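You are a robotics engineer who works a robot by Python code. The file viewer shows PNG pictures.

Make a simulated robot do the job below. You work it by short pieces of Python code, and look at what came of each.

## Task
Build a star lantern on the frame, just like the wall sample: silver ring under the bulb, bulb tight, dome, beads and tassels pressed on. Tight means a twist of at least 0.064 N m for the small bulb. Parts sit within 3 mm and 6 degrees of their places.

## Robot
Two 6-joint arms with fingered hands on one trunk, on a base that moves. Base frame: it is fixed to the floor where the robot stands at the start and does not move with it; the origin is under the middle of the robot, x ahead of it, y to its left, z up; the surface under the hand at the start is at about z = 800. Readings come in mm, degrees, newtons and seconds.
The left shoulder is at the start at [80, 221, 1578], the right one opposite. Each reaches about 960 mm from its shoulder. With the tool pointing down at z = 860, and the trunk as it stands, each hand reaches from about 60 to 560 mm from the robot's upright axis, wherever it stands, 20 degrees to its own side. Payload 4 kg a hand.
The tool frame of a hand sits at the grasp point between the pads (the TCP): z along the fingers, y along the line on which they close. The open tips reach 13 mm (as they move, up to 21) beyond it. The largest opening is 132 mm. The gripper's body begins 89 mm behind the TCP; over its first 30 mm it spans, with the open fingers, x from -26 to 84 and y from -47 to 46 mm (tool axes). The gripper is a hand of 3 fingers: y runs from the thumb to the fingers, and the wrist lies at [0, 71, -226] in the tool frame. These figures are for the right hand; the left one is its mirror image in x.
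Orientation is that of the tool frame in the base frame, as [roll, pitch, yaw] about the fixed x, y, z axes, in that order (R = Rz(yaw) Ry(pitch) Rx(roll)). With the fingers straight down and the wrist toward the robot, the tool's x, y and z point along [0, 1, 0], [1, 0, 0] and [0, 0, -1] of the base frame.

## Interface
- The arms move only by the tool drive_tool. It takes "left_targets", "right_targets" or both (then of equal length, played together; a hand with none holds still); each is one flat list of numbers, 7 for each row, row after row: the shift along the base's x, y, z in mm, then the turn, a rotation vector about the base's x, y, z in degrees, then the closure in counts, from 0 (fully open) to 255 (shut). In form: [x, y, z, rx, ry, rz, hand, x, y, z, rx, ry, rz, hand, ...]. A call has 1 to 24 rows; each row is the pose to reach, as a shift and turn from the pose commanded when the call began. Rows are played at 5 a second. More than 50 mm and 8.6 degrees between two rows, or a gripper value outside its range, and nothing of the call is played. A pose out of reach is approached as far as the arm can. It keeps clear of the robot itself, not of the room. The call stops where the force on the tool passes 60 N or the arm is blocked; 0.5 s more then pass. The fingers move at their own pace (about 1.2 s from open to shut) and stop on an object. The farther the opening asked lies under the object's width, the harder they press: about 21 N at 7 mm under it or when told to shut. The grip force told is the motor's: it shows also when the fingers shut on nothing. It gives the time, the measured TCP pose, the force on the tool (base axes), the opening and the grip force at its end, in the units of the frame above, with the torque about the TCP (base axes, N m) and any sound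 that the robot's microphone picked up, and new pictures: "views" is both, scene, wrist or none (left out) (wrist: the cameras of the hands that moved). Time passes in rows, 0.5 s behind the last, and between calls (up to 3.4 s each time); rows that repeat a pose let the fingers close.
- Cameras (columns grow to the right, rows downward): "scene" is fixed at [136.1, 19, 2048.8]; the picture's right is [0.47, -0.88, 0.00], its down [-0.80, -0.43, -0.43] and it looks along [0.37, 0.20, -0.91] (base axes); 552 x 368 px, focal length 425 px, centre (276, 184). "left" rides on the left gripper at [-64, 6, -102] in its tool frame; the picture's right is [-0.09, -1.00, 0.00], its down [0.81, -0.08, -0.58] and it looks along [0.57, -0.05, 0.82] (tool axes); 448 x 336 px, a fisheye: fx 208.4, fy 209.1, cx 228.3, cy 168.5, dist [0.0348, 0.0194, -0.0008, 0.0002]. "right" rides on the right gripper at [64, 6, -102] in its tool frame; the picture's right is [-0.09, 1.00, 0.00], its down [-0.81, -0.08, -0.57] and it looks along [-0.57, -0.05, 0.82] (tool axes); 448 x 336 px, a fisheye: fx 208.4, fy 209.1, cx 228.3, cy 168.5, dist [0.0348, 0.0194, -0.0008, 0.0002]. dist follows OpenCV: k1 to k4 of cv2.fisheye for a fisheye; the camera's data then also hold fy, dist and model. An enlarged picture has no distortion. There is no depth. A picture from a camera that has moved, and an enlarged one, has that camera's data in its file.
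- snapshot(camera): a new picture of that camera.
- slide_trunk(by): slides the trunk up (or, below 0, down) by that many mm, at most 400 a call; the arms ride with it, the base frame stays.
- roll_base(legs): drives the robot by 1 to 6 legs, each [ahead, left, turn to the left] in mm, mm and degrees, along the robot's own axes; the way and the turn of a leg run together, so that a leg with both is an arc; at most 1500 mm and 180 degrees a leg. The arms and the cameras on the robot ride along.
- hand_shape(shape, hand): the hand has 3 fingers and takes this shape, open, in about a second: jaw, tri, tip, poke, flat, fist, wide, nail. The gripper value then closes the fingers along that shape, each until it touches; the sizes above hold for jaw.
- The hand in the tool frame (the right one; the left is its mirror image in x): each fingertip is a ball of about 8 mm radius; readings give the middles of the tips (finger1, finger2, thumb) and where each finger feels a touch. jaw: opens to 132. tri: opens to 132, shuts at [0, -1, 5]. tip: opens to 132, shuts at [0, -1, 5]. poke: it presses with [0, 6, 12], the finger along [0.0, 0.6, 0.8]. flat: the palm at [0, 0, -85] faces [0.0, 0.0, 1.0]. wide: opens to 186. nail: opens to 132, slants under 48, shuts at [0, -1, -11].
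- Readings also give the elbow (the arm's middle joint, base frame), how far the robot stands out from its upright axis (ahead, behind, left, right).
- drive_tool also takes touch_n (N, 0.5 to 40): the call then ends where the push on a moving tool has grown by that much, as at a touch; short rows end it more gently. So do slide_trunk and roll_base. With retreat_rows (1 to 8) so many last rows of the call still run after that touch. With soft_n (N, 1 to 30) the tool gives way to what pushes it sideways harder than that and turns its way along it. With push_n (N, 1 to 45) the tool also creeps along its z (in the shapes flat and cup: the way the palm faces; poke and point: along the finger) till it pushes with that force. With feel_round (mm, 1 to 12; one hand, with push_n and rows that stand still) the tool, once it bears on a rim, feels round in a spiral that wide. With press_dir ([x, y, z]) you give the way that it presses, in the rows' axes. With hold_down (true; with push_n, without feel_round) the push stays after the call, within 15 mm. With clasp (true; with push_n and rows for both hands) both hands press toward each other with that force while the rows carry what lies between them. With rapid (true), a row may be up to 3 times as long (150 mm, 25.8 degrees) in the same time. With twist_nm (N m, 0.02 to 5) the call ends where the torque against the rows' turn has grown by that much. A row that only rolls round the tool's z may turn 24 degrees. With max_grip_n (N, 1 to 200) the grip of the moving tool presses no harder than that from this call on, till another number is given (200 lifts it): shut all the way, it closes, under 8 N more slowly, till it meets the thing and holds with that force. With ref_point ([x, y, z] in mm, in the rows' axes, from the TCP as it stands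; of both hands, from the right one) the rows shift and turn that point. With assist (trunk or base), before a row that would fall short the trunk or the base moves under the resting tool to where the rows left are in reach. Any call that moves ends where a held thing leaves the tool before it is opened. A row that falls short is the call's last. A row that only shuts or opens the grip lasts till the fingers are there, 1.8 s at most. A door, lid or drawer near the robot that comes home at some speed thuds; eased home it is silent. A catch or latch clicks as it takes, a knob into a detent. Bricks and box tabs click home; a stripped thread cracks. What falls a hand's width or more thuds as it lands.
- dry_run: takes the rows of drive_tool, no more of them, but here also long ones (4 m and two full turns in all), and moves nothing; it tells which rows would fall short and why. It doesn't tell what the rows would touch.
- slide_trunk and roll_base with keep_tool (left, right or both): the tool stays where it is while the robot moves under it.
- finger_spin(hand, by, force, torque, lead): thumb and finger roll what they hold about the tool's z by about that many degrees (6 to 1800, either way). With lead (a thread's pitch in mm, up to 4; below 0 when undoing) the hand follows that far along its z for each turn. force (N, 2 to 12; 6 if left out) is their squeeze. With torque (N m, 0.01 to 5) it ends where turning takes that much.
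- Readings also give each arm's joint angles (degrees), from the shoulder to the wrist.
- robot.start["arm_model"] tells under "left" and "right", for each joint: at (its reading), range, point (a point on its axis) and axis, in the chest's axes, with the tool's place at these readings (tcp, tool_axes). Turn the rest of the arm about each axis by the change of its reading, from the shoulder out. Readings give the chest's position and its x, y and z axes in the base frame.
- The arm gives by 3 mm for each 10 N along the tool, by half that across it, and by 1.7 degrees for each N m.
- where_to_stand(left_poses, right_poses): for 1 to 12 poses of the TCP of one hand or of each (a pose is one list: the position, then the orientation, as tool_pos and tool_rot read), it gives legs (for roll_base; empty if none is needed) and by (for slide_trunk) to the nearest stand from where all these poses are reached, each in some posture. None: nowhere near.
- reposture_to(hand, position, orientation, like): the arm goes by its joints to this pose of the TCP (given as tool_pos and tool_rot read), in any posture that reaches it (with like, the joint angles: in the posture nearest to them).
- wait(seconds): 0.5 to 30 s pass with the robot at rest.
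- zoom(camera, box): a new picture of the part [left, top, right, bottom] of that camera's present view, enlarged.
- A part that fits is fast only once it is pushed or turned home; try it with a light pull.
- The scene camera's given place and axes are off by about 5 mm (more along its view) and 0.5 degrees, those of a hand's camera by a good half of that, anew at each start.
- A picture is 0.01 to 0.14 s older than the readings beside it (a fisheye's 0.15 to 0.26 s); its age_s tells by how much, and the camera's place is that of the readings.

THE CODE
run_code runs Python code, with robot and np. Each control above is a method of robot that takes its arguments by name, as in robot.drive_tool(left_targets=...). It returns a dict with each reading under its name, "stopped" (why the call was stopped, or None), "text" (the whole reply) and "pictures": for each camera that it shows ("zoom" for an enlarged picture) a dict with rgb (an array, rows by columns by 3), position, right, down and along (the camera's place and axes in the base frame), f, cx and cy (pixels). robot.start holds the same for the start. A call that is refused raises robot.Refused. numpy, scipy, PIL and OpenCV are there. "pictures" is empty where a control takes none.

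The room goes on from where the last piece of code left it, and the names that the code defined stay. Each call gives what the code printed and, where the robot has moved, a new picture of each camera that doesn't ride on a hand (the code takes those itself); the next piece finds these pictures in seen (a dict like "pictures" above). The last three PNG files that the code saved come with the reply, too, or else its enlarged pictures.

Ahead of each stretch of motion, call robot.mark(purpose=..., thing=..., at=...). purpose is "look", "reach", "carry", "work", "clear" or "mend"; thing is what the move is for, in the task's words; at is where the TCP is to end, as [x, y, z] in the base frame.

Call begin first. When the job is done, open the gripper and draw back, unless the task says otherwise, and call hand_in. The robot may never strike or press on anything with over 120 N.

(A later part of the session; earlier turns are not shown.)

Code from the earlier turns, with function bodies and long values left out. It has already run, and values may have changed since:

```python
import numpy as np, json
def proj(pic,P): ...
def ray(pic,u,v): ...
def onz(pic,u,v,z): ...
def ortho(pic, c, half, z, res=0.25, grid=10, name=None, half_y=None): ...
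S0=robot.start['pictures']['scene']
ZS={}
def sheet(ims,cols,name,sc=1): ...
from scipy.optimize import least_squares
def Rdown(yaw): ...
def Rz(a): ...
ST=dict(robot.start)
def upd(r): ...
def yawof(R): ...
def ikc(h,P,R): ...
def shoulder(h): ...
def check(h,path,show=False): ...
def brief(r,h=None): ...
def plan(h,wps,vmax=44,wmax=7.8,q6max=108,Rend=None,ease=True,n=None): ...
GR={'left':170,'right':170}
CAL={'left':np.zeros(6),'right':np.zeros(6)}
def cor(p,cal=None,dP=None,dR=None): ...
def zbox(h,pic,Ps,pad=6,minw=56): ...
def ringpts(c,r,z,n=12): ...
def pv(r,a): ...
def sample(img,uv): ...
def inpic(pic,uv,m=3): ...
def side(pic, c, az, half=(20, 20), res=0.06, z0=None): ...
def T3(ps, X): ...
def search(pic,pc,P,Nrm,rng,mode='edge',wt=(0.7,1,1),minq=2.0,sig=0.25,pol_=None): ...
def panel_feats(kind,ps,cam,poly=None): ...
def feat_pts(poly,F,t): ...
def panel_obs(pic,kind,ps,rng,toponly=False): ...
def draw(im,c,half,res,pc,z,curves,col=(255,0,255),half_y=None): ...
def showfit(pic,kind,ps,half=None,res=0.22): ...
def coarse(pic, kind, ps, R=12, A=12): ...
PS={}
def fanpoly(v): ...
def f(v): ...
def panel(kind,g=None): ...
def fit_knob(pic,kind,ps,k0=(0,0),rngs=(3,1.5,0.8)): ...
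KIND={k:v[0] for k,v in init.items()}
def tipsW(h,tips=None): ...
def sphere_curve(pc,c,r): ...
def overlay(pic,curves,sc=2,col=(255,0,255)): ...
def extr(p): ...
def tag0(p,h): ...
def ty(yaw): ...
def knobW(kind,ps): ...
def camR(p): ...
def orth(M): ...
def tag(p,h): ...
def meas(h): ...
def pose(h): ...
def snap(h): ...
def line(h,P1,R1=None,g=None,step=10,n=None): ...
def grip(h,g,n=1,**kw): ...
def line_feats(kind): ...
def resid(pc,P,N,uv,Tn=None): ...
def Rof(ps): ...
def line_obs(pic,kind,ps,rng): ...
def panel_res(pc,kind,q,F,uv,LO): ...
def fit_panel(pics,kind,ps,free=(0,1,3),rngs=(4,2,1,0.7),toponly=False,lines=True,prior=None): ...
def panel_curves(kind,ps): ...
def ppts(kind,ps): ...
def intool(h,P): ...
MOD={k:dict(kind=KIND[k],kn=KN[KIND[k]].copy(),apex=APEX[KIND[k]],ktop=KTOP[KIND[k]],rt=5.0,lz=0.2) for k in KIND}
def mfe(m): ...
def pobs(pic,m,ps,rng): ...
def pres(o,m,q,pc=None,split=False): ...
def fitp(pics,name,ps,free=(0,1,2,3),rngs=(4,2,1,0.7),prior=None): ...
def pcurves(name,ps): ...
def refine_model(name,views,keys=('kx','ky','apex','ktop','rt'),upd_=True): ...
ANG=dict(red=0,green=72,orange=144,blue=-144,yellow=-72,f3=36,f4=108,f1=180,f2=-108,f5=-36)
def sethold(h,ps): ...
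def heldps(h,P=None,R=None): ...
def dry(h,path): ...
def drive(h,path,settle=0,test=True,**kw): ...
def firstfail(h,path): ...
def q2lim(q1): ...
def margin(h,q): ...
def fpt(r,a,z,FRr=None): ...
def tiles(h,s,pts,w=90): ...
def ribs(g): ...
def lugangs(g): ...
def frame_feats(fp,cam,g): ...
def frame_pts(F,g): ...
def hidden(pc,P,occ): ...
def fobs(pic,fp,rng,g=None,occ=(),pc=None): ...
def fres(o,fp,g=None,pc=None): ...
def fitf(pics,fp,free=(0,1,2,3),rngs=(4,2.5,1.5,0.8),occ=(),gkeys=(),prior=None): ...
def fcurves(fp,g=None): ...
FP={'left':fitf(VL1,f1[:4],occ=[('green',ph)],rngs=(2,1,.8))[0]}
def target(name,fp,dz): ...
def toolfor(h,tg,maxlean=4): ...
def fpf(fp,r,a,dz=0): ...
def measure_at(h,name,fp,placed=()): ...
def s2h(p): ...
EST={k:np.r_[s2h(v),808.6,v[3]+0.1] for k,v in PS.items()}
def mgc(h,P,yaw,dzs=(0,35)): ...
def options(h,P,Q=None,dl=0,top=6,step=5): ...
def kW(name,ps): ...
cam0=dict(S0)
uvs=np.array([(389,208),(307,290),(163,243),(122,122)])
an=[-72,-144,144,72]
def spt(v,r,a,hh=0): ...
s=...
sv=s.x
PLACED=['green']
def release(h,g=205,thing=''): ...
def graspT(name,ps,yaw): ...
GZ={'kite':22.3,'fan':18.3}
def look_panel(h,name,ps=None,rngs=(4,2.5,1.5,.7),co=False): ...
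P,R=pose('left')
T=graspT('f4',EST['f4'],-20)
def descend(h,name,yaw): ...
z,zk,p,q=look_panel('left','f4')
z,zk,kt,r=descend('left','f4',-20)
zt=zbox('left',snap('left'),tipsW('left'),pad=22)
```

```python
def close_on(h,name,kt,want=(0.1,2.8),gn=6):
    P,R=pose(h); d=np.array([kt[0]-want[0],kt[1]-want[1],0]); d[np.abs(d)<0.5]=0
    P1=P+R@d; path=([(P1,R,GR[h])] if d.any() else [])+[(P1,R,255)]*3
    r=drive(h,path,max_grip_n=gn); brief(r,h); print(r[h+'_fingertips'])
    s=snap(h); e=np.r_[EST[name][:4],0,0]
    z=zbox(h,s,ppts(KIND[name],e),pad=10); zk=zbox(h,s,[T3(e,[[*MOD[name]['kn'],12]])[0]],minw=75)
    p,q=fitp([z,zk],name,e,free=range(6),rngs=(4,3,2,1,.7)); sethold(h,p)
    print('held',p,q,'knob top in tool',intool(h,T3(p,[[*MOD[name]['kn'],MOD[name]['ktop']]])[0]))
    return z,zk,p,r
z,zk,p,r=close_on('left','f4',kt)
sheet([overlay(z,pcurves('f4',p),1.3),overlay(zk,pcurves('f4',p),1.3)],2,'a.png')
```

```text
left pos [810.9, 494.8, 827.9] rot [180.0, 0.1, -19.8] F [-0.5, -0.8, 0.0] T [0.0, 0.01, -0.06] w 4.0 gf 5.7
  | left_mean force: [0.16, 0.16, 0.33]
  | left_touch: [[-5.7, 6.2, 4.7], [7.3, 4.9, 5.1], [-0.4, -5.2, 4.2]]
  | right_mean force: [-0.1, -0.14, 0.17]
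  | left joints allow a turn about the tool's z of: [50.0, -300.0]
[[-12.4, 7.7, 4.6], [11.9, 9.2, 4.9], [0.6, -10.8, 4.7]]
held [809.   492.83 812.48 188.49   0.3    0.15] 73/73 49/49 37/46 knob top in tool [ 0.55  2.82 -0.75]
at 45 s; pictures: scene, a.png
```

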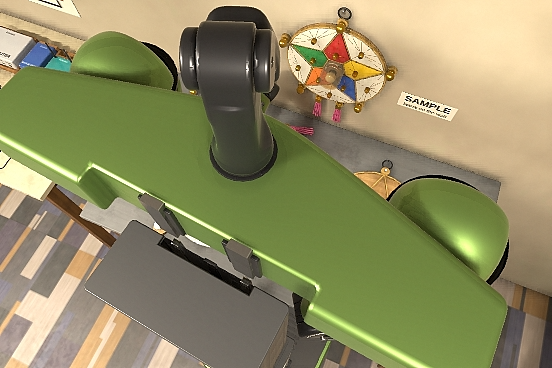

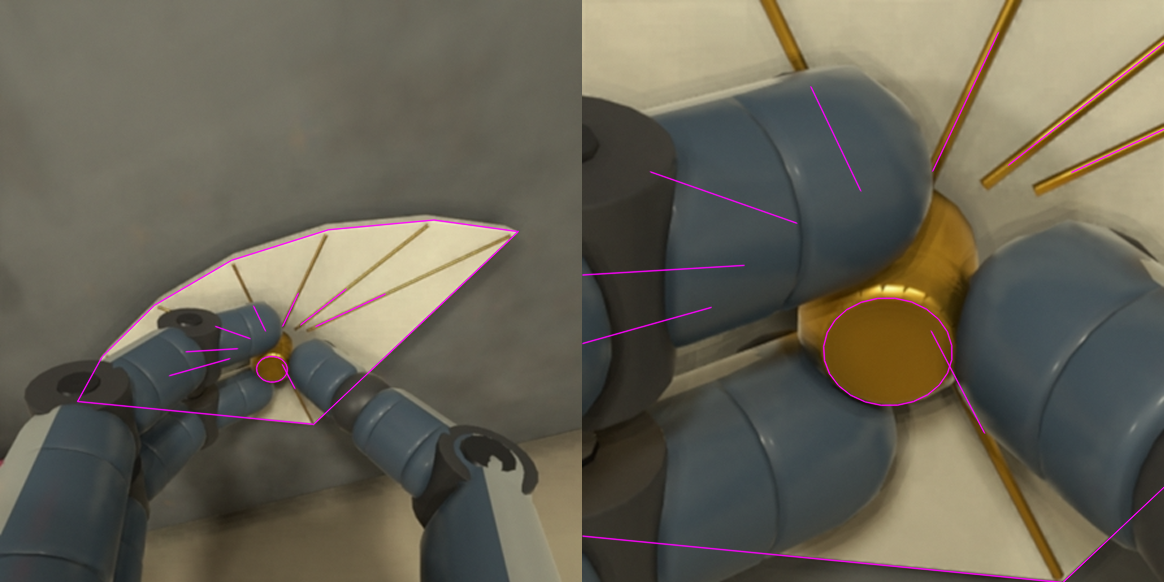

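```python
def measure_at(h,name,fp,placed=None):
    placed=PLACED if placed is None else placed
    s=snap(h); e=heldps(h); zh=zbox(h,s,ppts(KIND[name],e)); zk=zbox(h,s,[T3(e,[[*MOD[name]['kn'],15]])[0]],minw=75)
    best=None
    for dth in (0,-4,4):
        e2=e.copy(); k0=kW(name,e2); e2[3]+=dth; e2[:3]+=k0-kW(name,e2)
        ph,q=fitp([zh,zk],name,e2,free=range(6),rngs=(4,3,2,1,.7)); sc=sum(int(t.split('/')[0]) for t in q.split())
        if best is None or sc>best[0]: best=(sc,ph,q)
    _,ph,q=best
    a=ANG[name]; pts=[fpf(fp,147,a+d) for d in(0,36,-36,18,-18,54,-54,72,-72)]+[fpf(fp,69,a+d) for d in(36,-36,0,72,-72,108,-108)]+[fpf(fp,140,a+d) for d in(108,-108,144,-144,180)]
    V=tiles(h,s,pts,100)[:12]
    f,q2=fitf(V,fp[:4],occ=[(name,ph)]+[(n,target(n,fp,1)) for n in placed],rngs=(5,4,2.5,1.5,.8))
    tg=target(name,f,0); d=ph[:4]-tg; d[3]=(d[3]+180)%360-180
    print('held',ph,q,'| expected',e); print('frame',f,q2,'| held-target',d)
    return s,zh,ph,f,V
def hover(h,name,via,dz=13):
    Pt,Rt=toolfor(h,target(name,FP[h],dz)); P,R=pose(h); y0=yawof(R); yl=via[-1][3] if via else y0
    yt=yawof(Rt); yt+=360*np.round((yl-yt)/360)
    p=plan(h,[(P[0],P[1],P[2]+22,y0,255)]+[(*v,255) for v in via]+[(Pt[0],Pt[1],Pt[2]+22,yt,255),(*Pt,yt,255)],Rend=Rt)
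    print(check(h,p),dry(h,p)); return p,Pt
p,Pt=hover('left','f4',[(785,420,890,-32),(660,170,895,-82)])
robot.mark(purpose='carry',thing='white fan panel',at=(Pt-[0,0,12]).tolist())
r=drive('left',p,settle=3); brief(r,'left')
sL,zh,ph,f,V=measure_at('left','f4',FP['left'])
sheet([overlay(zh,pcurves('f4',ph)+fcurves(f),1.8)],1,'a.png')
```

```text
n=13 margin=39.2 maxdq=8.3 maxtilt=0 (True, 'every row is in reach')
left pos [636.1, 96.0, 848.4] rot [-179.7, 0.3, -93.9] F [-0.2, -0.5, -0.7] T [0.02, 0.02, 0.02] w 4.0 gf 5.6
  | left_mean force: [0.05, -0.12, -0.61]
  | left_touch: [[-5.6, 5.9, 4.9], [6.7, 5.3, 5.6], [0.4, -3.9, 3.6]]
  | right_mean force: [-0.21, 0.01, -0.12]
  | left joints allow a turn about the tool's z of: [30.0, -80.0]
held [632.55  97.36 833.83 115.39   0.04  -2.45] 59/59 47/47 33/55 | expected [632.42  97.47 833.8  114.6    0.4   -0.49]
frame [681.62  -4.36 819.28   6.83] 316/365 | held-target [-1.39 -1.33 14.55  0.57]
at 49 s; pictures: scene, a.png
```

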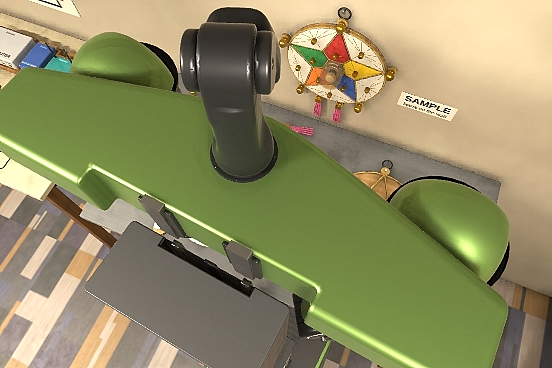

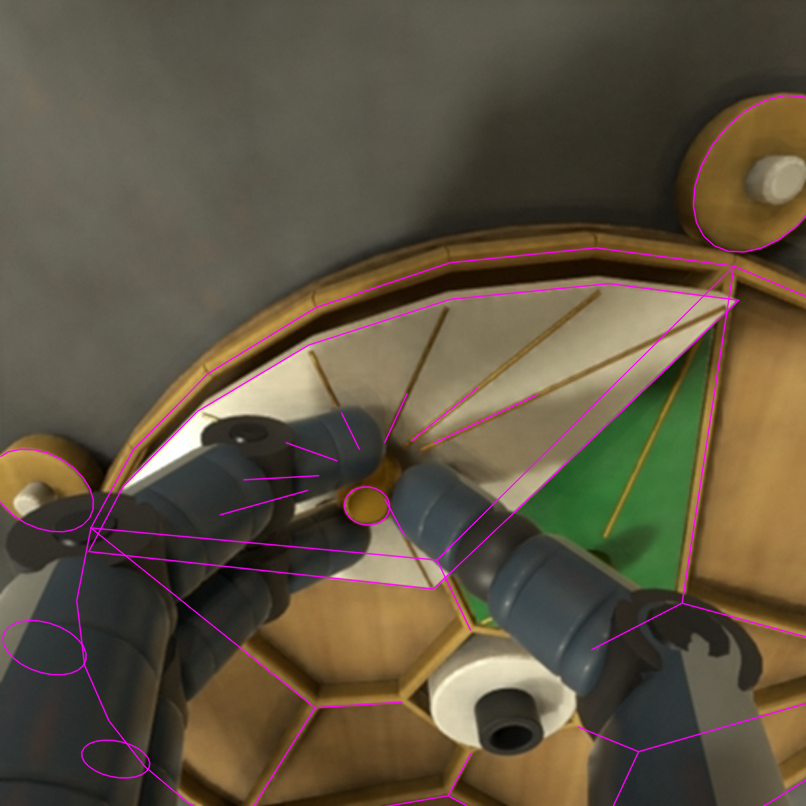

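```python
def insert(h,name,ph,f):
    FP[h]=f; sethold(h,ph)
    P1,R1=toolfor(h,target(name,f,10.5)); P2,_=toolfor(h,target(name,f,-3))
    path=line(h,P1,R1,n=2); path+=[(P1+(P2-P1)*a,R1,255) for a in np.arange(1,6)/5]
    r=drive(h,path,settle=1,touch_n=2.5); brief(r,h)
    return r
def seated(h,name):
    upd(robot.wait(seconds=0.5))
    s,zh,ph,f,V=measure_at(h,name,FP[h]); return zh,ph,f
r=insert('left','f4',ph,f)
zh,ph,f=seated('left','f4')
sheet([overlay(zh,pcurves('f4',ph),1.8)],1,'a.png')
```

```text
left pos [639.4, 98.2, 834.8] rot [177.8, 0.2, -94.4] F [-0.2, 0.1, -0.1] T [0.01, 0.01, 0.02] w 4.6 gf 6.2
STOPPED: stopped in row 8 (left hand): the force on the tool changed by as much as was asked; the commanded pose now lies on the row's line, as far along as the tool got
  | left_touch: [[-6.8, 6.6, 5.4], [6.6, 6.3, 5.5], [0.1, -3.9, 3.8]]
  | left joints allow a turn about the tool's z of: [30.0, -90.0]
  | stopped in row 8 (left hand): the force on the tool changed by as much as was asked; the commanded pose now lies on the row's line, as far along as the tool got
held [635.09  95.62 817.42 115.28  -0.89  -1.13] 47/51 48/50 36/47 | expected [635.33  97.52 819.55 114.75   0.14  -0.11]
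frame [680.98  -6.2  818.77   6.57] 273/315 | held-target [ 1.33 -1.45 -1.35  0.72]
at 52 s; pictures: scene, a.png
```

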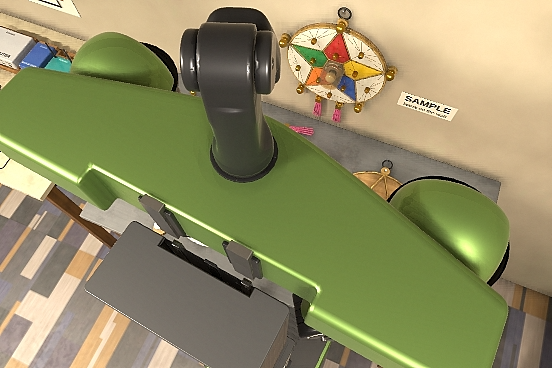

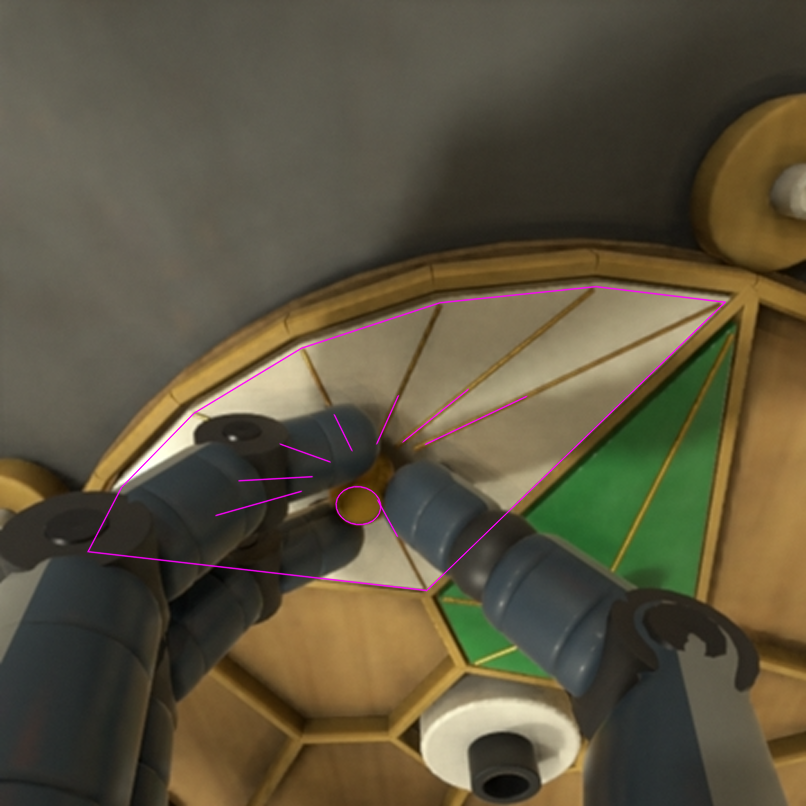

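```python
def goto_panel(h,name,yaw,via,label):
    P,R=pose(h); T=graspT(name,EST[name],yaw); y0=yawof(R); y0+=360*np.round((via[0][3]-y0)/360)
    robot.mark(purpose='reach',thing=label,at=T.tolist())
    p=plan(h,[(P[0],P[1],P[2]+30,y0,GR[h])]+[(*v,198) for v in via]+[(T[0],T[1],T[2]+30,yaw,195)]); print(check(h,p))
    r=drive(h,p,settle=2); brief(r,h)
    z,zk,p,q=look_panel(h,name,rngs=(5,4,2.5,1.5,.7)); print('est',EST[name],'seen',p,q); EST[name]=p
    return z,zk,p,q
PLACED.append('f4'); r=release('left',thing='white fan panel')
EST['f3'][2]=811
z,zk,p,q=goto_panel('left','f3',35,[(660,200,905,-70),(705,620,895,22)],'white fan panel')
sheet([overlay(z,pcurves('f3',p),1.2),overlay(zk,pcurves('f3',p),1.2)],2,'a.png')
```

```text
n=19 margin=23.0 maxdq=10.5 maxtilt=2
left pos [716.1, 710.7, 857.4] rot [-180.0, 0.1, 34.9] F [-0.1, -0.1, 0.4] T [0.0, 0.01, 0.01] w 29.5 gf 0.2
  | left_mean force: [0.06, 0.08, -0.12]
  | right_mean force: [0.0, 0.03, 0.06]
  | left joints allow a turn about the tool's z of: [70.0, -70.0]
est [715.36 707.63 811.   176.14] seen [716.88 707.93 812.29 176.06] 86/86 99/99 39/48
at 58 s; pictures: scene, a.png
```

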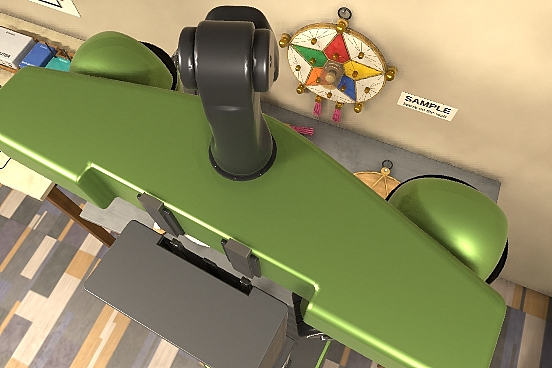

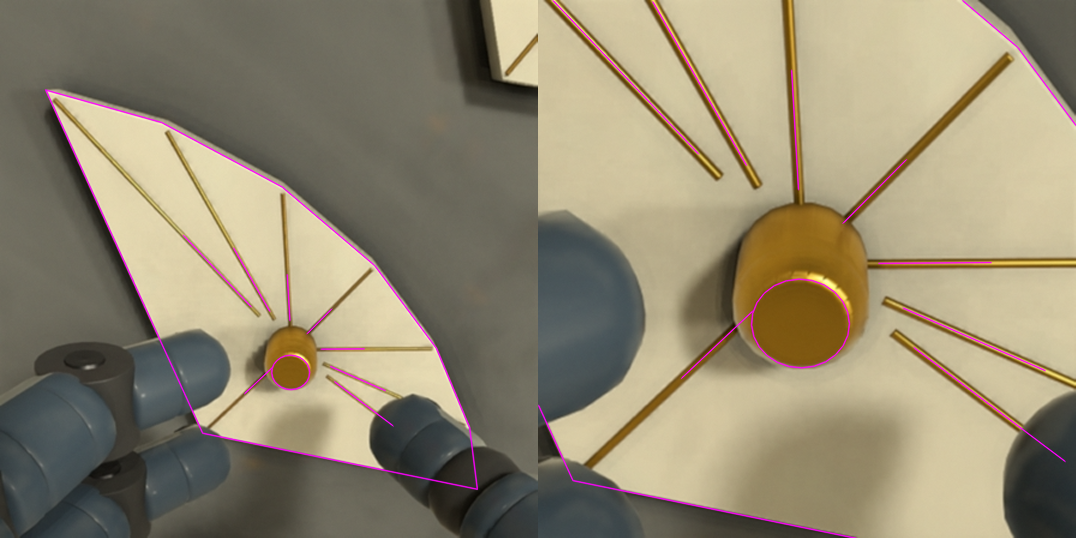

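```python
def pick(h,name,yaw):
    z,zk,kt,r=descend(h,name,yaw)
    if r['stopped'] or h+'_touch' in r['text'] or abs(kt[0])>3.5 or abs(kt[1]-2.8)>3.5 or not(-2<kt[2]<2.8):
        print('CHECK before closing'); sheet([overlay(z,pcurves(name,EST[name]),1.2),overlay(zk,pcurves(name,EST[name]),1.2)],2,'a.png'); return False
    z,zk,p,r=close_on(h,name,kt)
    sheet([overlay(z,pcurves(name,p),1.2),overlay(zk,pcurves(name,p),1.2)],2,'a.png')
    t=r.get(h+'_touch'); print(t); return True
pick('left','f3',35)
```

```text
left pos [716.2, 709.5, 830.9] rot [-179.9, 0.0, 35.0] F [-0.2, -0.2, -0.6] T [-0.02, 0.0, 0.02] w 25.8 gf 0.2
  | left_mean force: [0.17, 0.15, -0.01]
  | right_mean force: [0.37, -0.07, -0.05]
  | left joints allow a turn about the tool's z of: [70.0, -270.0]
[716.56 707.46 810.63 176.04] 80/80 69/69 32/50 knob top in tool [-0.34  2.1   3.23]
CHECK before closing
at 60 s; pictures: scene, a.png
```

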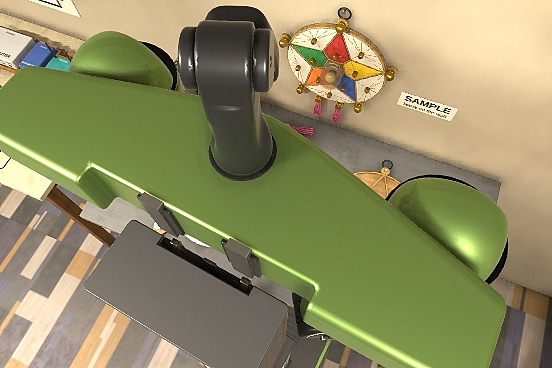

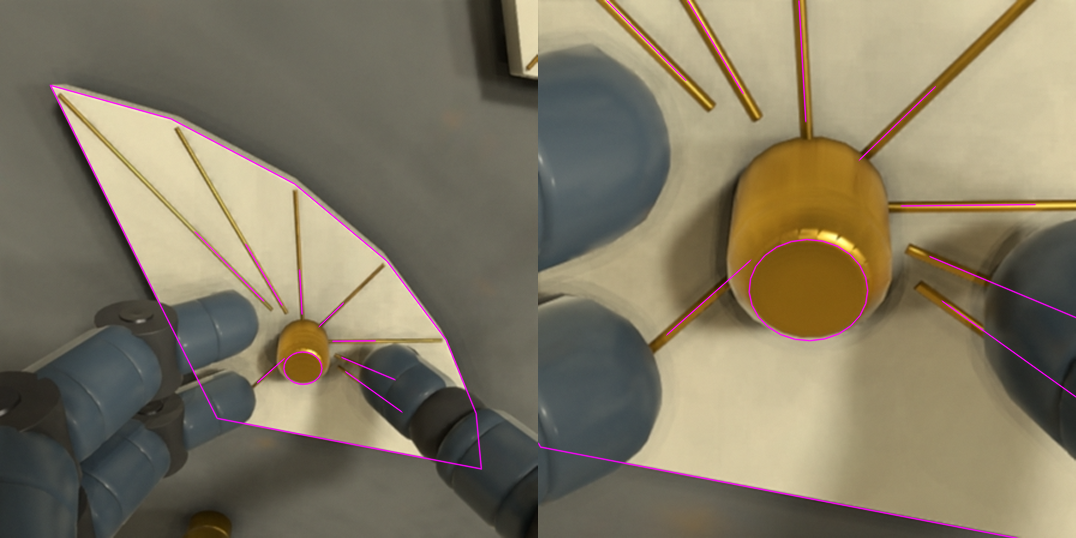

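```python
GZ={'kite':21.8,'fan':17.4}
def close_on(h,name,kt,want=(0.1,2.8,0.7),gn=6):
    P,R=pose(h); d=np.array(kt)-want; d[np.abs(d)<[0.5,0.7,0.9]]=0
    P1=P+R@d; path=([(P1,R,GR[h])] if d.any() else [])+[(P1,R,255)]*3
    r=drive(h,path,max_grip_n=gn); brief(r,h)
    s=snap(h); e=np.r_[EST[name][:4],0,0]
    z=zbox(h,s,ppts(KIND[name],e),pad=10); zk=zbox(h,s,[T3(e,[[*MOD[name]['kn'],12]])[0]],minw=75)
    p,q=fitp([z,zk],name,e,free=range(6),rngs=(4,3,2,1,.7)); sethold(h,p)
    print('held',p,q,'knob top in tool',intool(h,T3(p,[[*MOD[name]['kn'],MOD[name]['ktop']]])[0]))
    return z,zk,p,r
def goodgrip(r,h):
    t=r.get(h+'_touch'); l=[x for x in r['text'].split('\n') if x.startswith(h+'_touch')]
    if not l or '-,' in l[0] or '-]' in l[0]: return False
    t=np.array(eval(l[0].split(':',1)[1])); return bool((t[:,2]<9).all() and (t[:2,1]>2).all())
def pick(h,name,yaw):
    z,zk,kt,r=descend(h,name,yaw)
    if r['stopped'] or h+'_touch' in r['text'] or abs(kt[0])>3.5 or abs(kt[1]-2.8)>3.5 or not(-2<kt[2]<4):
        print('CHECK before closing'); sheet([overlay(z,pcurves(name,EST[name]),1.2),overlay(zk,pcurves(name,EST[name]),1.2)],2,'a.png'); return False
    z,zk,p,r=close_on(h,name,kt); ok=goodgrip(r,h) and np.hypot(*p[4:])<4
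    if not ok: sheet([overlay(z,pcurves(name,p),1.2),overlay(zk,pcurves(name,p),1.2)],2,'a.png')
    return ok
def carry(h,name,via,label,dz=13):
    p,Pt=hover(h,name,via,dz)
    robot.mark(purpose='carry',thing=label,at=(Pt-[0,0,12]).tolist())
    r=drive(h,p,settle=3); brief(r,h)
    s,zh,ph,f,V=measure_at(h,name,FP[h])
    sheet([overlay(zh,pcurves(name,ph)+fcurves(f),1.5)],1,'a.png'); return ph,f
z,zk,p,r=close_on('left','f3',[-0.34,2.1,3.23])
if goodgrip(r,'left'): ph,f=carry('left','f3',[(725,630,895,22),(760,150,898,-85)],'white fan panel')
```

```text
left pos [717.7, 710.2, 826.8] rot [180.0, 0.2, 35.0] F [0.4, 0.1, 0.0] T [-0.03, -0.04, -0.03] w 2.2 gf 4.3
  | left_mean force: [-0.17, 0.02, 0.23]
  | left_touch: [[-6.9, 8.2, 5.6], [4.9, 5.7, 5.3], [-0.9, -3.2, 5.1]]
  | right_mean force: [-0.2, -0.24, 0.05]
  | left joints allow a turn about the tool's z of: [70.0, -270.0]
held [717.95 706.73 811.31 175.11  -0.31  -0.3 ] 64/65 60/62 24/43 knob top in tool [-1.01  4.16 -0.17]
n=20 margin=23.6 maxdq=11.0 maxtilt=0 (True, 'every row is in reach')
left pos [766.4, 68.6, 849.4] rot [-179.8, -0.1, -97.2] F [-0.4, 0.4, -0.3] T [0.01, -0.01, 0.02] w 1.2 gf 6.2
  | left_mean force: [0.18, 0.03, -0.38]
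  | left_touch: [[-7.1, 7.1, 5.7], [5.8, 5.8, 5.7], [0.2, -2.7, 6.5]]
  | right_mean force: [-0.07, -0.14, 0.23]
  | left joints allow a turn about the tool's z of: [20.0, -320.0]
held [761.83  69.14 832.62  38.74   1.8    0.55] 57/57 52/60 49/53 | expected [761.87  68.84 832.89  42.76  -0.28   0.32]
frame [679.27  -5.56 819.22   6.73] 259/308 | held-target [-0.85 -2.35 13.41 -4.  ]
at 67 s; pictures: scene, a.png
```

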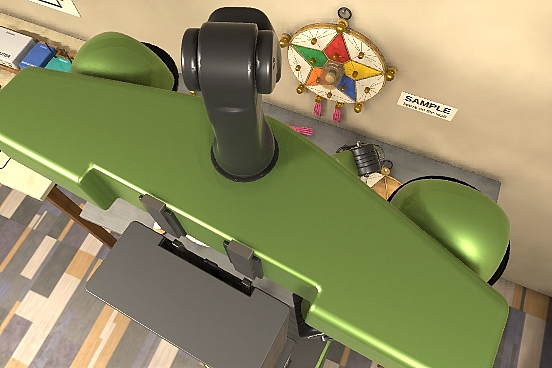

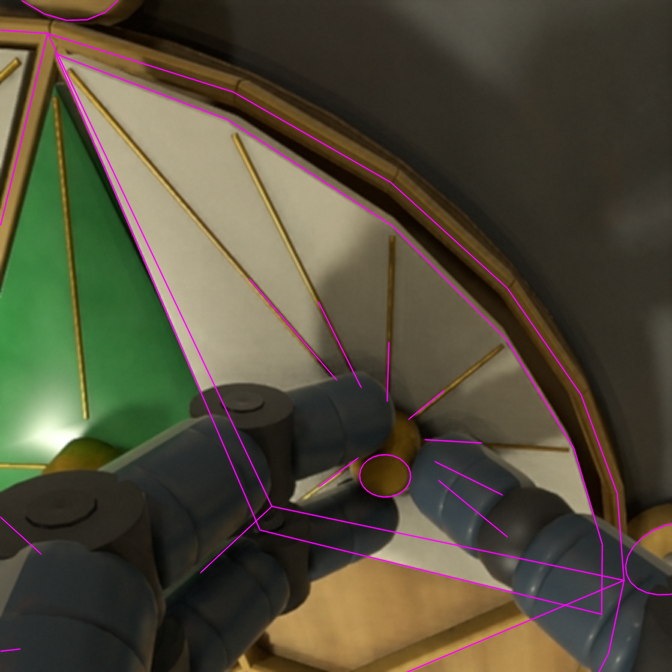

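```python
r=insert('left','f3',ph,f)
zh,ph,f=seated('left','f3')
sheet([overlay(zh,pcurves('f3',ph),1.5)],1,'a.png')
```

```text
left pos [769.0, 73.4, 841.0] rot [-179.3, -1.5, -93.1] F [-1.1, -1.2, 1.1] T [-0.01, 0.01, 0.03] w 2.1 gf 5.3
STOPPED: stopped in row 6 (left hand): the force on the tool changed by as much as was asked; the commanded pose now lies on the row's line, as far along as the tool got
  | left_touch: [[-7.0, 7.0, 6.4], [6.0, 5.9, 5.0], [0.0, -3.4, 5.6]]
  | left joints allow a turn about the tool's z of: [20.0, -320.0]
  | stopped in row 6 (left hand): the force on the tool changed by as much as was asked; the commanded pose now lies on the row's line, as far along as the tool got
held [764.52  74.9  824.21  42.94  -0.11   1.53] 55/56 44/57 41/52 | expected [765.09  75.37 824.17  43.     0.37   0.28]
frame [681.32  -3.84 817.93   6.86] 220/246 | held-target [-0.04  1.5   6.28  0.08]
at 69 s; pictures: scene, a.png
```

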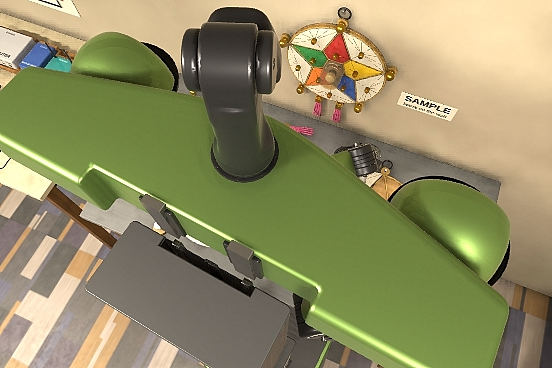

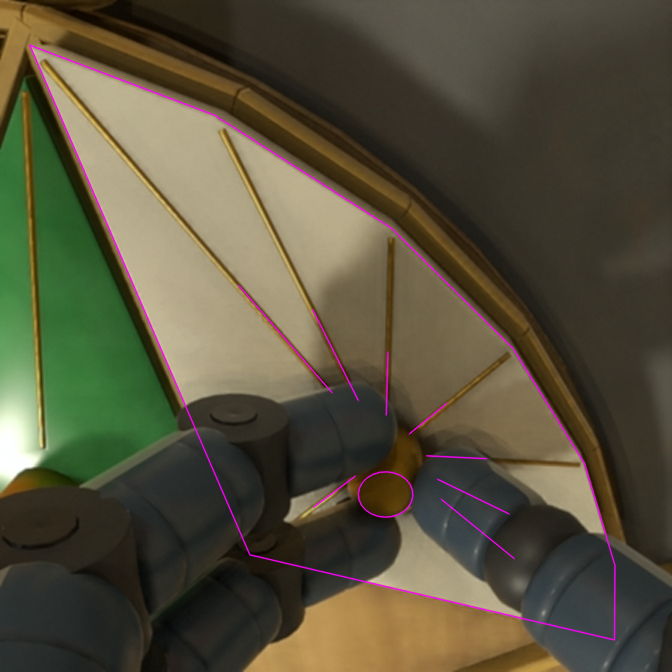

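```python
def nudge_down(h,name,ph,f,tn=3):
    FP[h]=f; sethold(h,ph); P,R=pose(h); d=ph[:4]-target(name,f,0); d[3]=(d[3]+180)%360-180
    P1=P-[d[0],d[1],0]; P2=P1-[0,0,d[2]+3]; R1=Rz(-d[3])@R
    path=[(P1,R1,255)]+[(P1+(P2-P1)*a,R1,255) for a in np.arange(1,5)/4]
    r=drive(h,path,settle=1,touch_n=tn); brief(r,h); return r
r=nudge_down('left','f3',ph,f)
zh,ph,f=seated('left','f3')
sheet([overlay(zh,pcurves('f3',ph),1.5)],1,'a.png')
```

```text
left pos [768.9, 71.6, 835.5] rot [-179.3, -1.5, -93.1] F [-0.8, -1.0, 0.7] T [0.03, -0.02, -0.01] w 2.4 gf 5.6
STOPPED: stopped in row 6 (left hand): the force on the tool changed by as much as was asked; the commanded pose now lies on the row's line, as far along as the tool got
  | left_touch: [[-6.8, 7.5, 6.0], [6.3, 5.7, 5.1], [0.1, -2.9, 5.6]]
  | left joints allow a turn about the tool's z of: [20.0, -320.0]
  | stopped in row 6 (left hand): the force on the tool changed by as much as was asked; the commanded pose now lies on the row's line, as far along as the tool got
held [764.3   72.17 818.44  42.54  -0.29   0.63] 58/58 48/57 41/52 | expected [764.1   72.25 818.48  42.84  -0.08   1.53]
frame [680.71  -5.29 817.9    6.76] 208/283 | held-target [ 0.24  0.37  0.55 -0.22]
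at 72 s; pictures: scene, a.png
```

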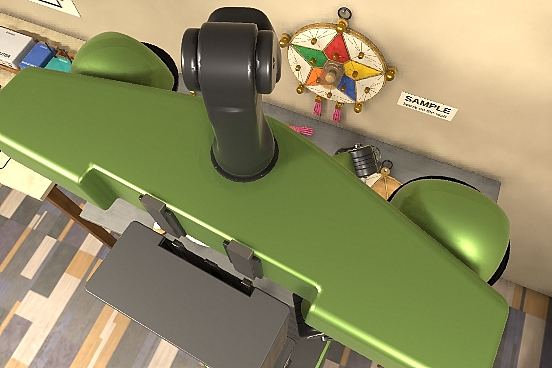

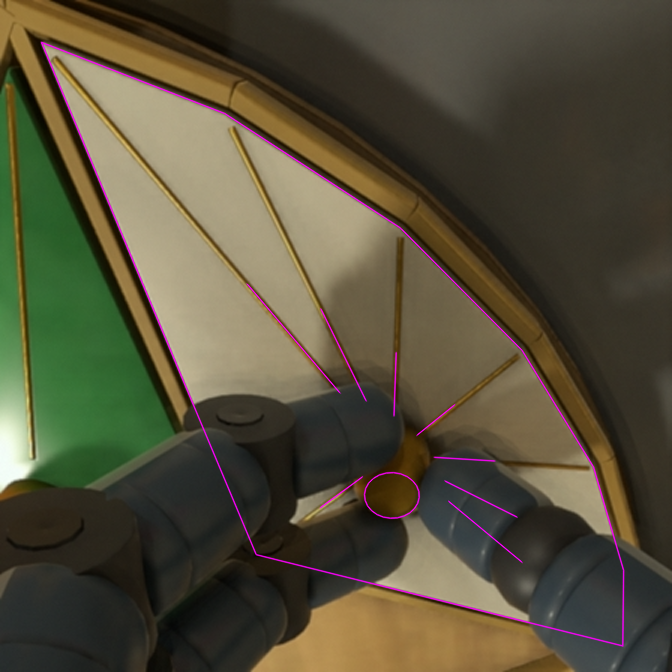

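```python
FP['left']=np.array([681.0,-5.3,818.9,6.8])
PLACED.append('f3'); r=release('left',thing='white fan panel')
z,zk,p,q=goto_panel('left','red',15,[(745,150,905,-72),(660,440,895,3)],'red panel')
ok=pick('left','red',15); print(ok)
if ok:
    p,Pt=hover('left','red',[(650,470,895,25),(690,270,915,85),(742,60,905,143)]); check('left',p,True)
```

```text
n=17 margin=17.7 maxdq=8.0 maxtilt=2
left pos [638.4, 510.6, 857.7] rot [-179.7, 0.0, 14.9] F [0.1, 0.5, 0.8] T [0.02, 0.01, 0.0] w 29.7 gf 0.0
  | left_mean force: [0.07, 0.1, -0.08]
  | right_mean force: [-0.14, 0.14, -0.08]
  | left joints allow a turn about the tool's z of: [70.0, -40.0]
est [ 636.65  505.27  808.6  -131.  ] seen [ 637.05  505.16  810.48 -130.83] 88/99 73/75 54/55
left pos [641.8, 513.7, 833.1] rot [-179.8, 0.1, 14.9] F [-0.4, 0.6, 0.1] T [-0.01, 0.02, -0.01] w 26.0 gf 0.1
  | left_mean force: [0.05, -0.19, -0.37]
  | right_mean force: [0.69, -0.29, -0.2]
  | left joints allow a turn about the tool's z of: [70.0, -40.0]
[ 637.05  504.24  810.14 -130.95] 70/78 49/53 49/56 knob top in tool [-1.08  3.67  2.87]
left pos [639.4, 512.5, 831.8] rot [-179.8, 0.1, 14.9] F [-0.3, -0.3, 0.7] T [0.0, 0.03, -0.02] w 2.2 gf 6.6
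  | left_mean force: [-0.12, -0.08, 0.59]
  | left_touch: [[-6.6, 6.7, 6.1], [5.5, 7.8, 5.1], [1.1, -2.7, 3.6]]
  | right_mean force: [0.12, -0.17, 0.11]
  | left joints allow a turn about the tool's z of: [70.0, -50.0]
held [ 637.75  505.41  811.4  -131.2    -0.2     0.14] 64/64 26/31 51/56 knob top in tool [ 0.28  3.87 -0.83]
True
n=24 margin=9.1 maxdq=10.7 maxtilt=34 (True, 'every row is in reach')
[640.28 512.76 857.14] yaw 15 tilt 3 g 255 [ 13.24 -11.54   0.   102.23 -40.47 -89.74 -87.31]
[645.88 488.45 885.54] yaw 21 tilt 8 g 255 [  8.06 -13.57   0.   108.51 -40.84 -96.06 -78.66]
[651.02 465.25 895.96] yaw 26 tilt 13 g 255 [  3.42 -15.22   0.   111.46 -39.92 -99.55 -68.16]
[655.17 445.37 899.78] yaw 32 tilt 18 g 255 [  -0.37  -17.08    0.    113.37  -37.97 -100.66  -57.47]
[659.26 425.09 903.28] yaw 39 tilt 23 g 255 [  -3.65  -18.5     0.    114.93  -34.82 -101.56  -47.24]
[663.38 404.11 906.45] yaw 47 tilt 27 g 255 [  -6.3   -19.3     0.    116.14  -30.49 -102.51  -37.8 ]
[667.47 382.75 909.17] yaw 54 tilt 30 g 255 [  -8.29  -19.49    0.    116.97  -25.21 -103.53  -29.3 ]
[671.54 361.37 911.34] yaw 61 tilt 31 g 255 [  -9.72  -19.25    0.    117.44  -19.32 -104.4   -21.51]
[675.65 339.94 912.97] yaw 67 tilt 33 g 255 [ -10.78  -18.71    0.    117.54  -13.05 -104.99  -14.18]
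[679.92 318.19 914.09] yaw 72 tilt 34 g 255 [ -11.63  -17.8     0.    117.19   -6.53 -105.48   -7.11]
[684.47 295.82 914.76] yaw 77 tilt 34 g 255 [ -12.45  -16.49    0.    116.33    0.14 -105.92   -0.03]
[689.44 272.53 915.  ] yaw 83 tilt 34 g 255 [ -13.39  -14.93    0.    115.      6.81 -105.88    7.24]
[695.16 248.86 914.92] yaw 88 tilt 34 g 255 [ -14.44  -13.1     0.    113.19   13.33 -105.34   14.72]
[701.72 225.77 914.62] yaw 94 tilt 33 g 255 [ -15.57  -10.88    0.    110.87   19.46 -104.6    22.45]
[708.77 202.92 914.08] yaw 101 tilt 31 g 255 [ -16.87   -8.31    0.    108.1    25.07 -103.58   30.52]
[715.9  180.13 913.27] yaw 109 tilt 29 g 255 [ -18.41   -5.37    0.    104.87   30.   -102.38   38.96]
[722.64 157.64 912.21] yaw 116 tilt 25 g 255 [ -20.21   -1.95    0.    101.11   34.01 -101.31   47.82]
[728.59 135.72 910.94] yaw 124 tilt 21 g 255 [ -22.21    1.93    0.     96.75   36.99 -100.41   56.87]
[733.59 114.37 909.49] yaw 130 tilt 16 g 255 [-24.35   6.2    0.    91.71  38.95 -99.59  65.84]
[737.69  92.84 907.83] yaw 136 tilt 10 g 255 [-26.6   10.79   0.    85.87  40.05 -98.5   74.53]
[741.15  68.16 905.74] yaw 141 tilt 5 g 255 [-29.15  15.58   0.    79.18  40.46 -96.22  83.01]
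[744.01  31.27 897.59] yaw 148 tilt 1 g 255 [-32.71  20.24   0.    71.16  40.29 -89.74  90.84]
[745.72  -0.96 871.85] yaw 153 tilt 0 g 255 [-35.65  24.2    0.    60.85  40.25 -80.62  93.43]
[745.72  -0.96 852.15] yaw 153 tilt 0 g 255 [-35.66  25.16   0.    55.96  40.73 -77.67  90.86]
at 81 s; pictures: scene, 431_zoom.png, 434_zoom.png, 435_zoom.png
```

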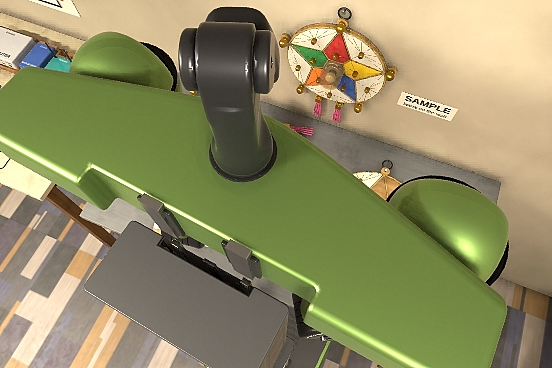

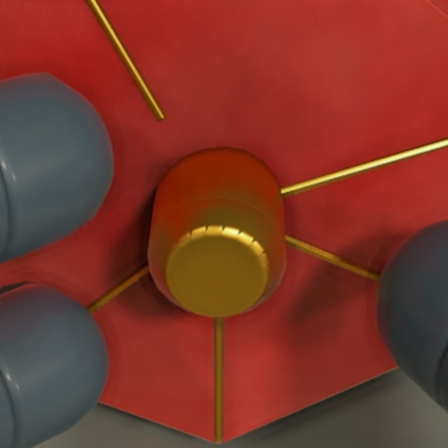

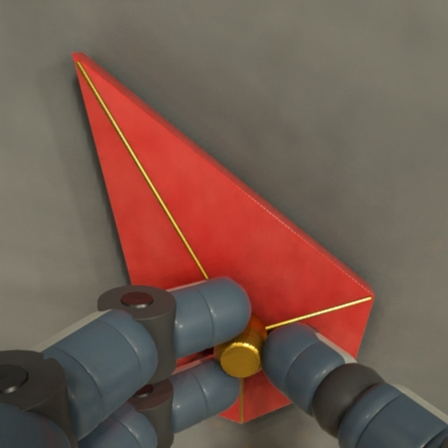

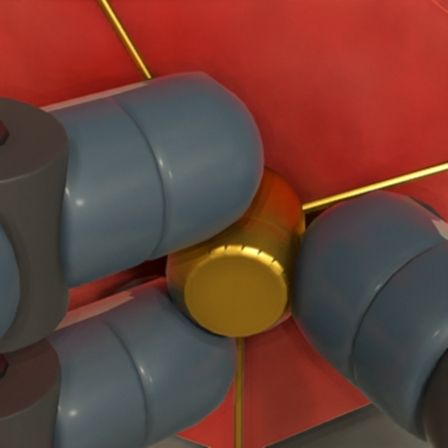

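```python
def carry(h,name,via,label,dz=13,gn=5):
    p,Pt=hover(h,name,via,dz)
    robot.mark(purpose='carry',thing=label,at=(Pt-[0,0,12]).tolist())
    r=drive(h,p,settle=3,max_grip_n=gn); brief(r,h)
    s,zh,ph,f,V=measure_at(h,name,FP[h])
    sheet([overlay(zh,pcurves(name,ph)+fcurves(f),1.5)],1,'a.png'); return ph,f
ph,f=carry('left','red',[(690,450,895,25),(750,270,908,85),(752,60,903,143)],'red panel')
```

```text
n=25 margin=9.1 maxdq=10.2 maxtilt=34 (True, 'every row is in reach')
left pos [752.0, 132.5, 906.2] rot [171.5, 17.4, 124.7] F [0.1, 0.1, -0.9] T [0.0, -0.01, 0.06] w 0.2 gf 5.1
STOPPED: stopped in row 7 (left hand): the held thing left the tool; the commanded pose is now the measured one
  | left joints allow a turn about the tool's z of: [40.0, -110.0]
  | stopped in row 7 (left hand): the held thing left the tool; the commanded pose is now the measured one
held [766.43 142.36 887.88 -28.49  14.87 -19.05] 38/39 1/4 15/20 | expected [766.09 132.08 889.85 -20.17  -9.35 -17.32]
frame [679.8    2.16 819.58   5.  ] 232/305 | held-target [ 14.6  133.9   68.29 -33.49]
at 86 s; pictures: scene, a.png
```

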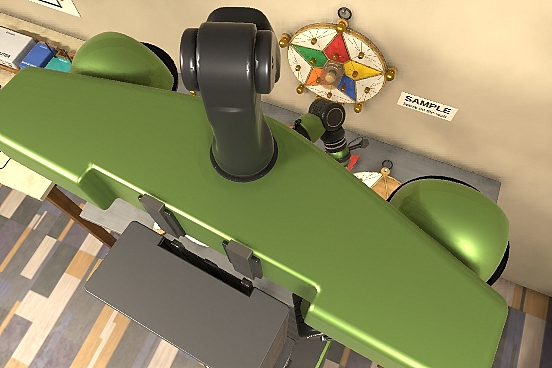

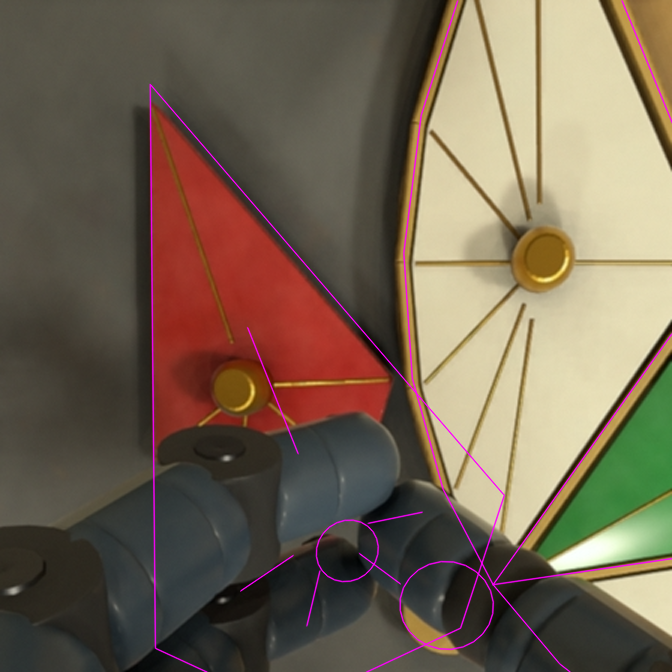

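```python
r=upd(robot.wait(seconds=0.5)); brief(r,'left'); print(r['left_joint angles'])
sL=snap('left'); fp=FP['left']
V=tiles('left',sL,[fpf(fp,147,a) for a in range(0,360,24)]+[fpf(fp,69,a) for a in range(36,360,72)],100)[:12]
f,q2=fitf(V,fp[:4],occ=[(n,target(n,fp,1)) for n in PLACED],rngs=(5,4,2.5,1.5,.8)); print(f,q2)
zr_=zbox('left',sL,ringpts((810,140),80,810))
sheet([overlay(sL,fcurves(f),1.7),ortho(cor(zr_),(800,140),90,810,res=0.3)],2,'a.png')
```

```text
left pos [753.2, 133.4, 904.4] rot [171.4, 17.5, 124.3] F [-0.1, -0.9, 0.3] T [0.01, 0.01, -0.03] w 0.2 gf 5.2
  | left_mean force: [-0.02, 0.15, -0.14]
  | right_mean force: [-0.23, -0.01, 0.22]
[-22.3, 5.9, 0.0, 91.6, 35.9, -100.1, 57.3]
[682.13  -3.64 818.23   6.53] 768/967
at 86 s; pictures: scene, a.png
```

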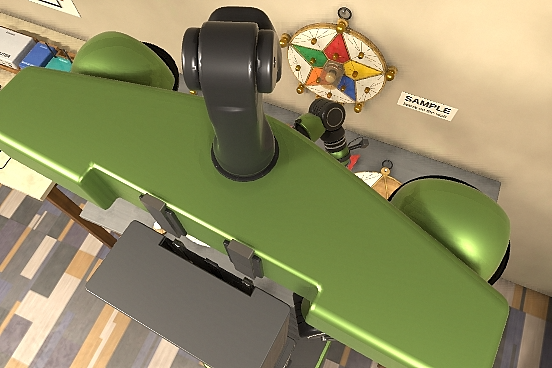

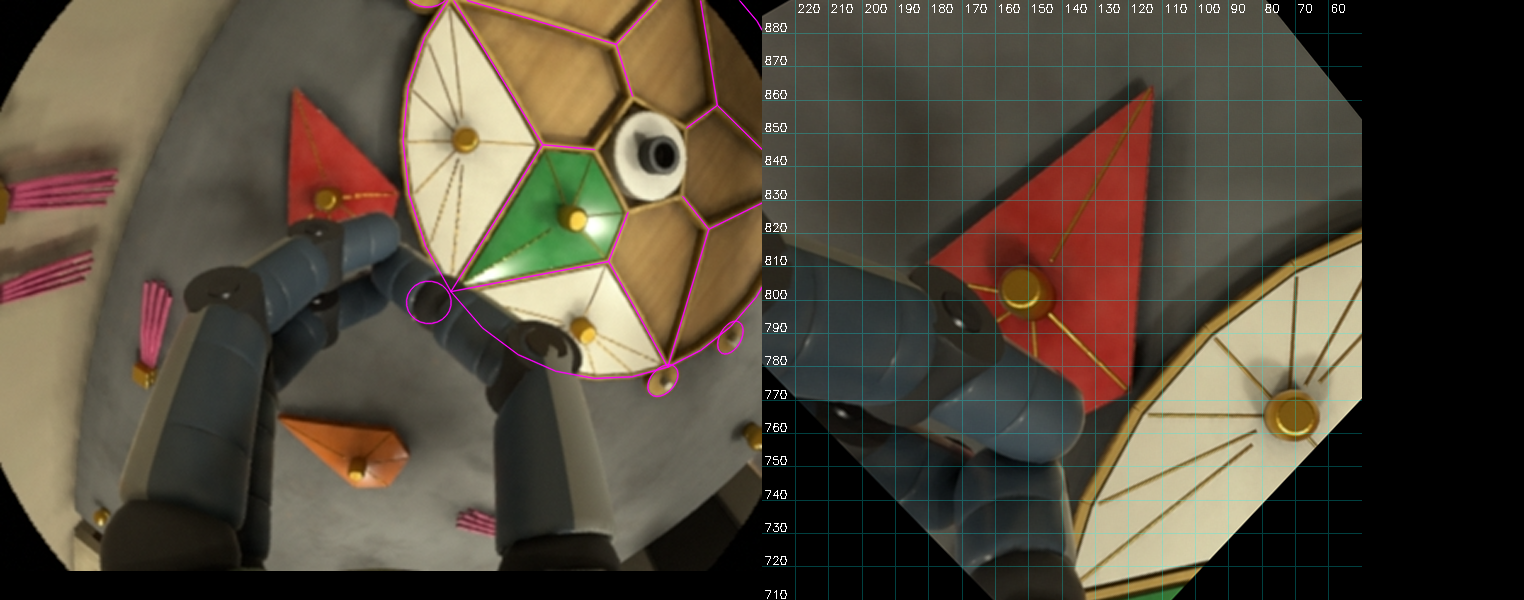

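```python
p,q=fitp([zr_],'red',[805,148,810.5,-31],rngs=(5,4,2.5,1.5,.7)); print(p,q); EST['red']=p
tg=target('red',FP['left'],1); dl=tg[3]-p[3]
print(options('left',kW('red',p)+[0,0,21],kW('red',tg)+[0,0,21],dl,top=8))
c0=list(ST['chest position'])
ANG.update(f1=-108,f2=180)
for zc_ in(1555,1583):
    ST['chest position']=[c0[0],c0[1],zc_]; print('chest',zc_)
    for n,h in [('yellow','left'),('f2','left'),('orange','left'),('orange','right'),('blue','right'),('f1','right'),('f1','left'),('f5','right')]:
        tg=target(n,FP['left'],1); dl=(tg[3]-EST[n][3]+180)%360-180
        print(' ',n,h,round(dl),options(h,kW(n,EST[n])+[0,0,21],kW(n,tg)+[0,0,21],dl))
    for h,r_ in(('right',300),('right',380),('right',420)):
        print('  q6 at psi0',[None if (q:=ikc(h,shoulder(h)*[1,1,0]+[r_,0,z],Rdown(90))) is None else round(q[5]) for z in(865,880,900)])
ST['chest position']=c0
```

```text
[803.92 144.53 811.97 -27.98] 51/59 24/24 20/28
[(29, 165, 87, 138), (29, -85, -133, -82), (26, -140, 144, -138), (22, -70, -116, -69), (21, 150, 74, 120), (16, -100, -154, -95), (15, -55, -102, -55), (13, 135, 62, 105)]
chest 1555
  yellow left -73 [(21, -105, 75, 111), (13, -90, 86, 134), (11, -50, 130, -143), (10, -120, 65, 92), (6, -75, 98, 163)]
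  f2 left 5 [(39, -105, 88, -106), (38, -90, 102, -92), (31, -75, 117, -79), (29, -120, 77, -122), (22, -60, 137, -68), (21, -135, 65, -143)]
  orange left 134 [(27, 170, 75, -76), (24, -180, 82, -68), (22, -15, -71, 65), (18, 155, 64, -88), (16, -165, 94, -56), (15, 0, -60, 77)]
  orange right 134 [(31, -130, -70, 83), (23, -145, -58, 95), (22, -115, -82, 72), (21, 65, 56, -71), (14, -100, -95, 61), (13, -160, -45, 108)]
  blue right -111 [(22, -60, 67, -75), (16, -75, 77, -64), (14, -45, 57, -85), (10, 95, -51, 86), (8, -90, 88, -53), (7, -30, 46, -97)]
  f1 right 58 [(17, 110, 49, -69), (14, -55, -104, 64), (13, -70, -90, 75), (13, -85, -77, 86), (11, 95, 61, -58), (11, -100, -65, 98)]
  f1 left 58 [(9, -165, 24, -103), (3, -180, 20, -127)]
  f5 right -130 [(35, -30, 77, -87), (28, -45, 89, -76), (27, -15, 65, -100), (21, 140, -54, 66), (20, 0, 53, -115), (20, -60, 103, -64)]
  q6 at psi0 [-121, -124, -127]
  q6 at psi0 [-118, -121, -125]
  q6 at psi0 [-114, -118, -122]
chest 1583
  yellow left -73 [(4, -45, 136, -120), (4, -90, 83, 119)]
  f2 left 5 [(38, -95, 93, -92), (31, -110, 80, -106), (30, -80, 107, -79), (22, -125, 69, -124), (20, -65, 126, -67), (17, 85, -43, 44)]
  orange left 134 [(31, 175, 75, -68), (28, -180, 79, -64), (26, -15, -67, 61), (25, 160, 65, -80), (21, -165, 91, -52), (19, 0, -57, 72)]
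  orange right 134 [(26, -115, -77, 69), (17, -100, -90, 59), (17, -130, -64, 80), (15, 50, 62, -57), (10, -85, -105, 48), (9, 35, 75, -46)]
  blue right -111 [(26, -60, 64, -72), (19, -75, 74, -61), (18, -45, 54, -82), (12, 95, -48, 82), (12, -90, 85, -51), (11, -30, 44, -94)]
  f1 right 58 [(15, -50, -103, 58), (14, -65, -89, 68), (13, 90, 59, -52), (13, -80, -76, 79), (13, -95, -63, 91), (10, -35, -122, 47)]
  f1 left 58 []
  f5 right -130 [(32, -45, 84, -72), (27, -30, 72, -83), (24, -60, 98, -60), (19, 155, -61, 51), (18, -15, 59, -96), (18, -75, 114, -48)]
  q6 at psi0 [-116, -119, -123]
  q6 at psi0 [-112, -115, -119]
  q6 at psi0 [-107, -111, -116]
at 86 s; pictures: none, as the robot has not moved
```

```python
T=graspT('red',EST['red'],180)
robot.mark(purpose='mend',thing='red panel',at=T.tolist())
p=plan('left',[(780,143,890,155,197),(T[0],T[1],T[2]+30,180,195)]); print(check('left',p))
r=drive('left',p,settle=2); brief(r,'left')
z,zk,p,q=look_panel('left','red',rngs=(5,4,2.5,1.5,.7)); print(p,q); EST['red']=p
sheet([overlay(z,pcurves('red',p),1.2),overlay(zk,pcurves('red',p),1.2)],2,'a.png')
```

```text
n=9 margin=16.6 maxdq=6.3 maxtilt=19
left pos [797.3, 144.4, 861.6] rot [-179.7, -0.1, -179.8] F [-0.3, -0.1, 0.3] T [0.0, -0.02, -0.02] w 30.8 gf 0.0
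  | left_mean force: [0.33, 0.5, -0.05]
  | right_mean force: [0.36, 0.06, -0.35]
  | left joints allow a turn about the tool's z of: [90.0, -50.0]
[801.91 143.53 809.07 -28.16] 67/82 58/70 14/37
at 89 s; pictures: scene, a.png
```

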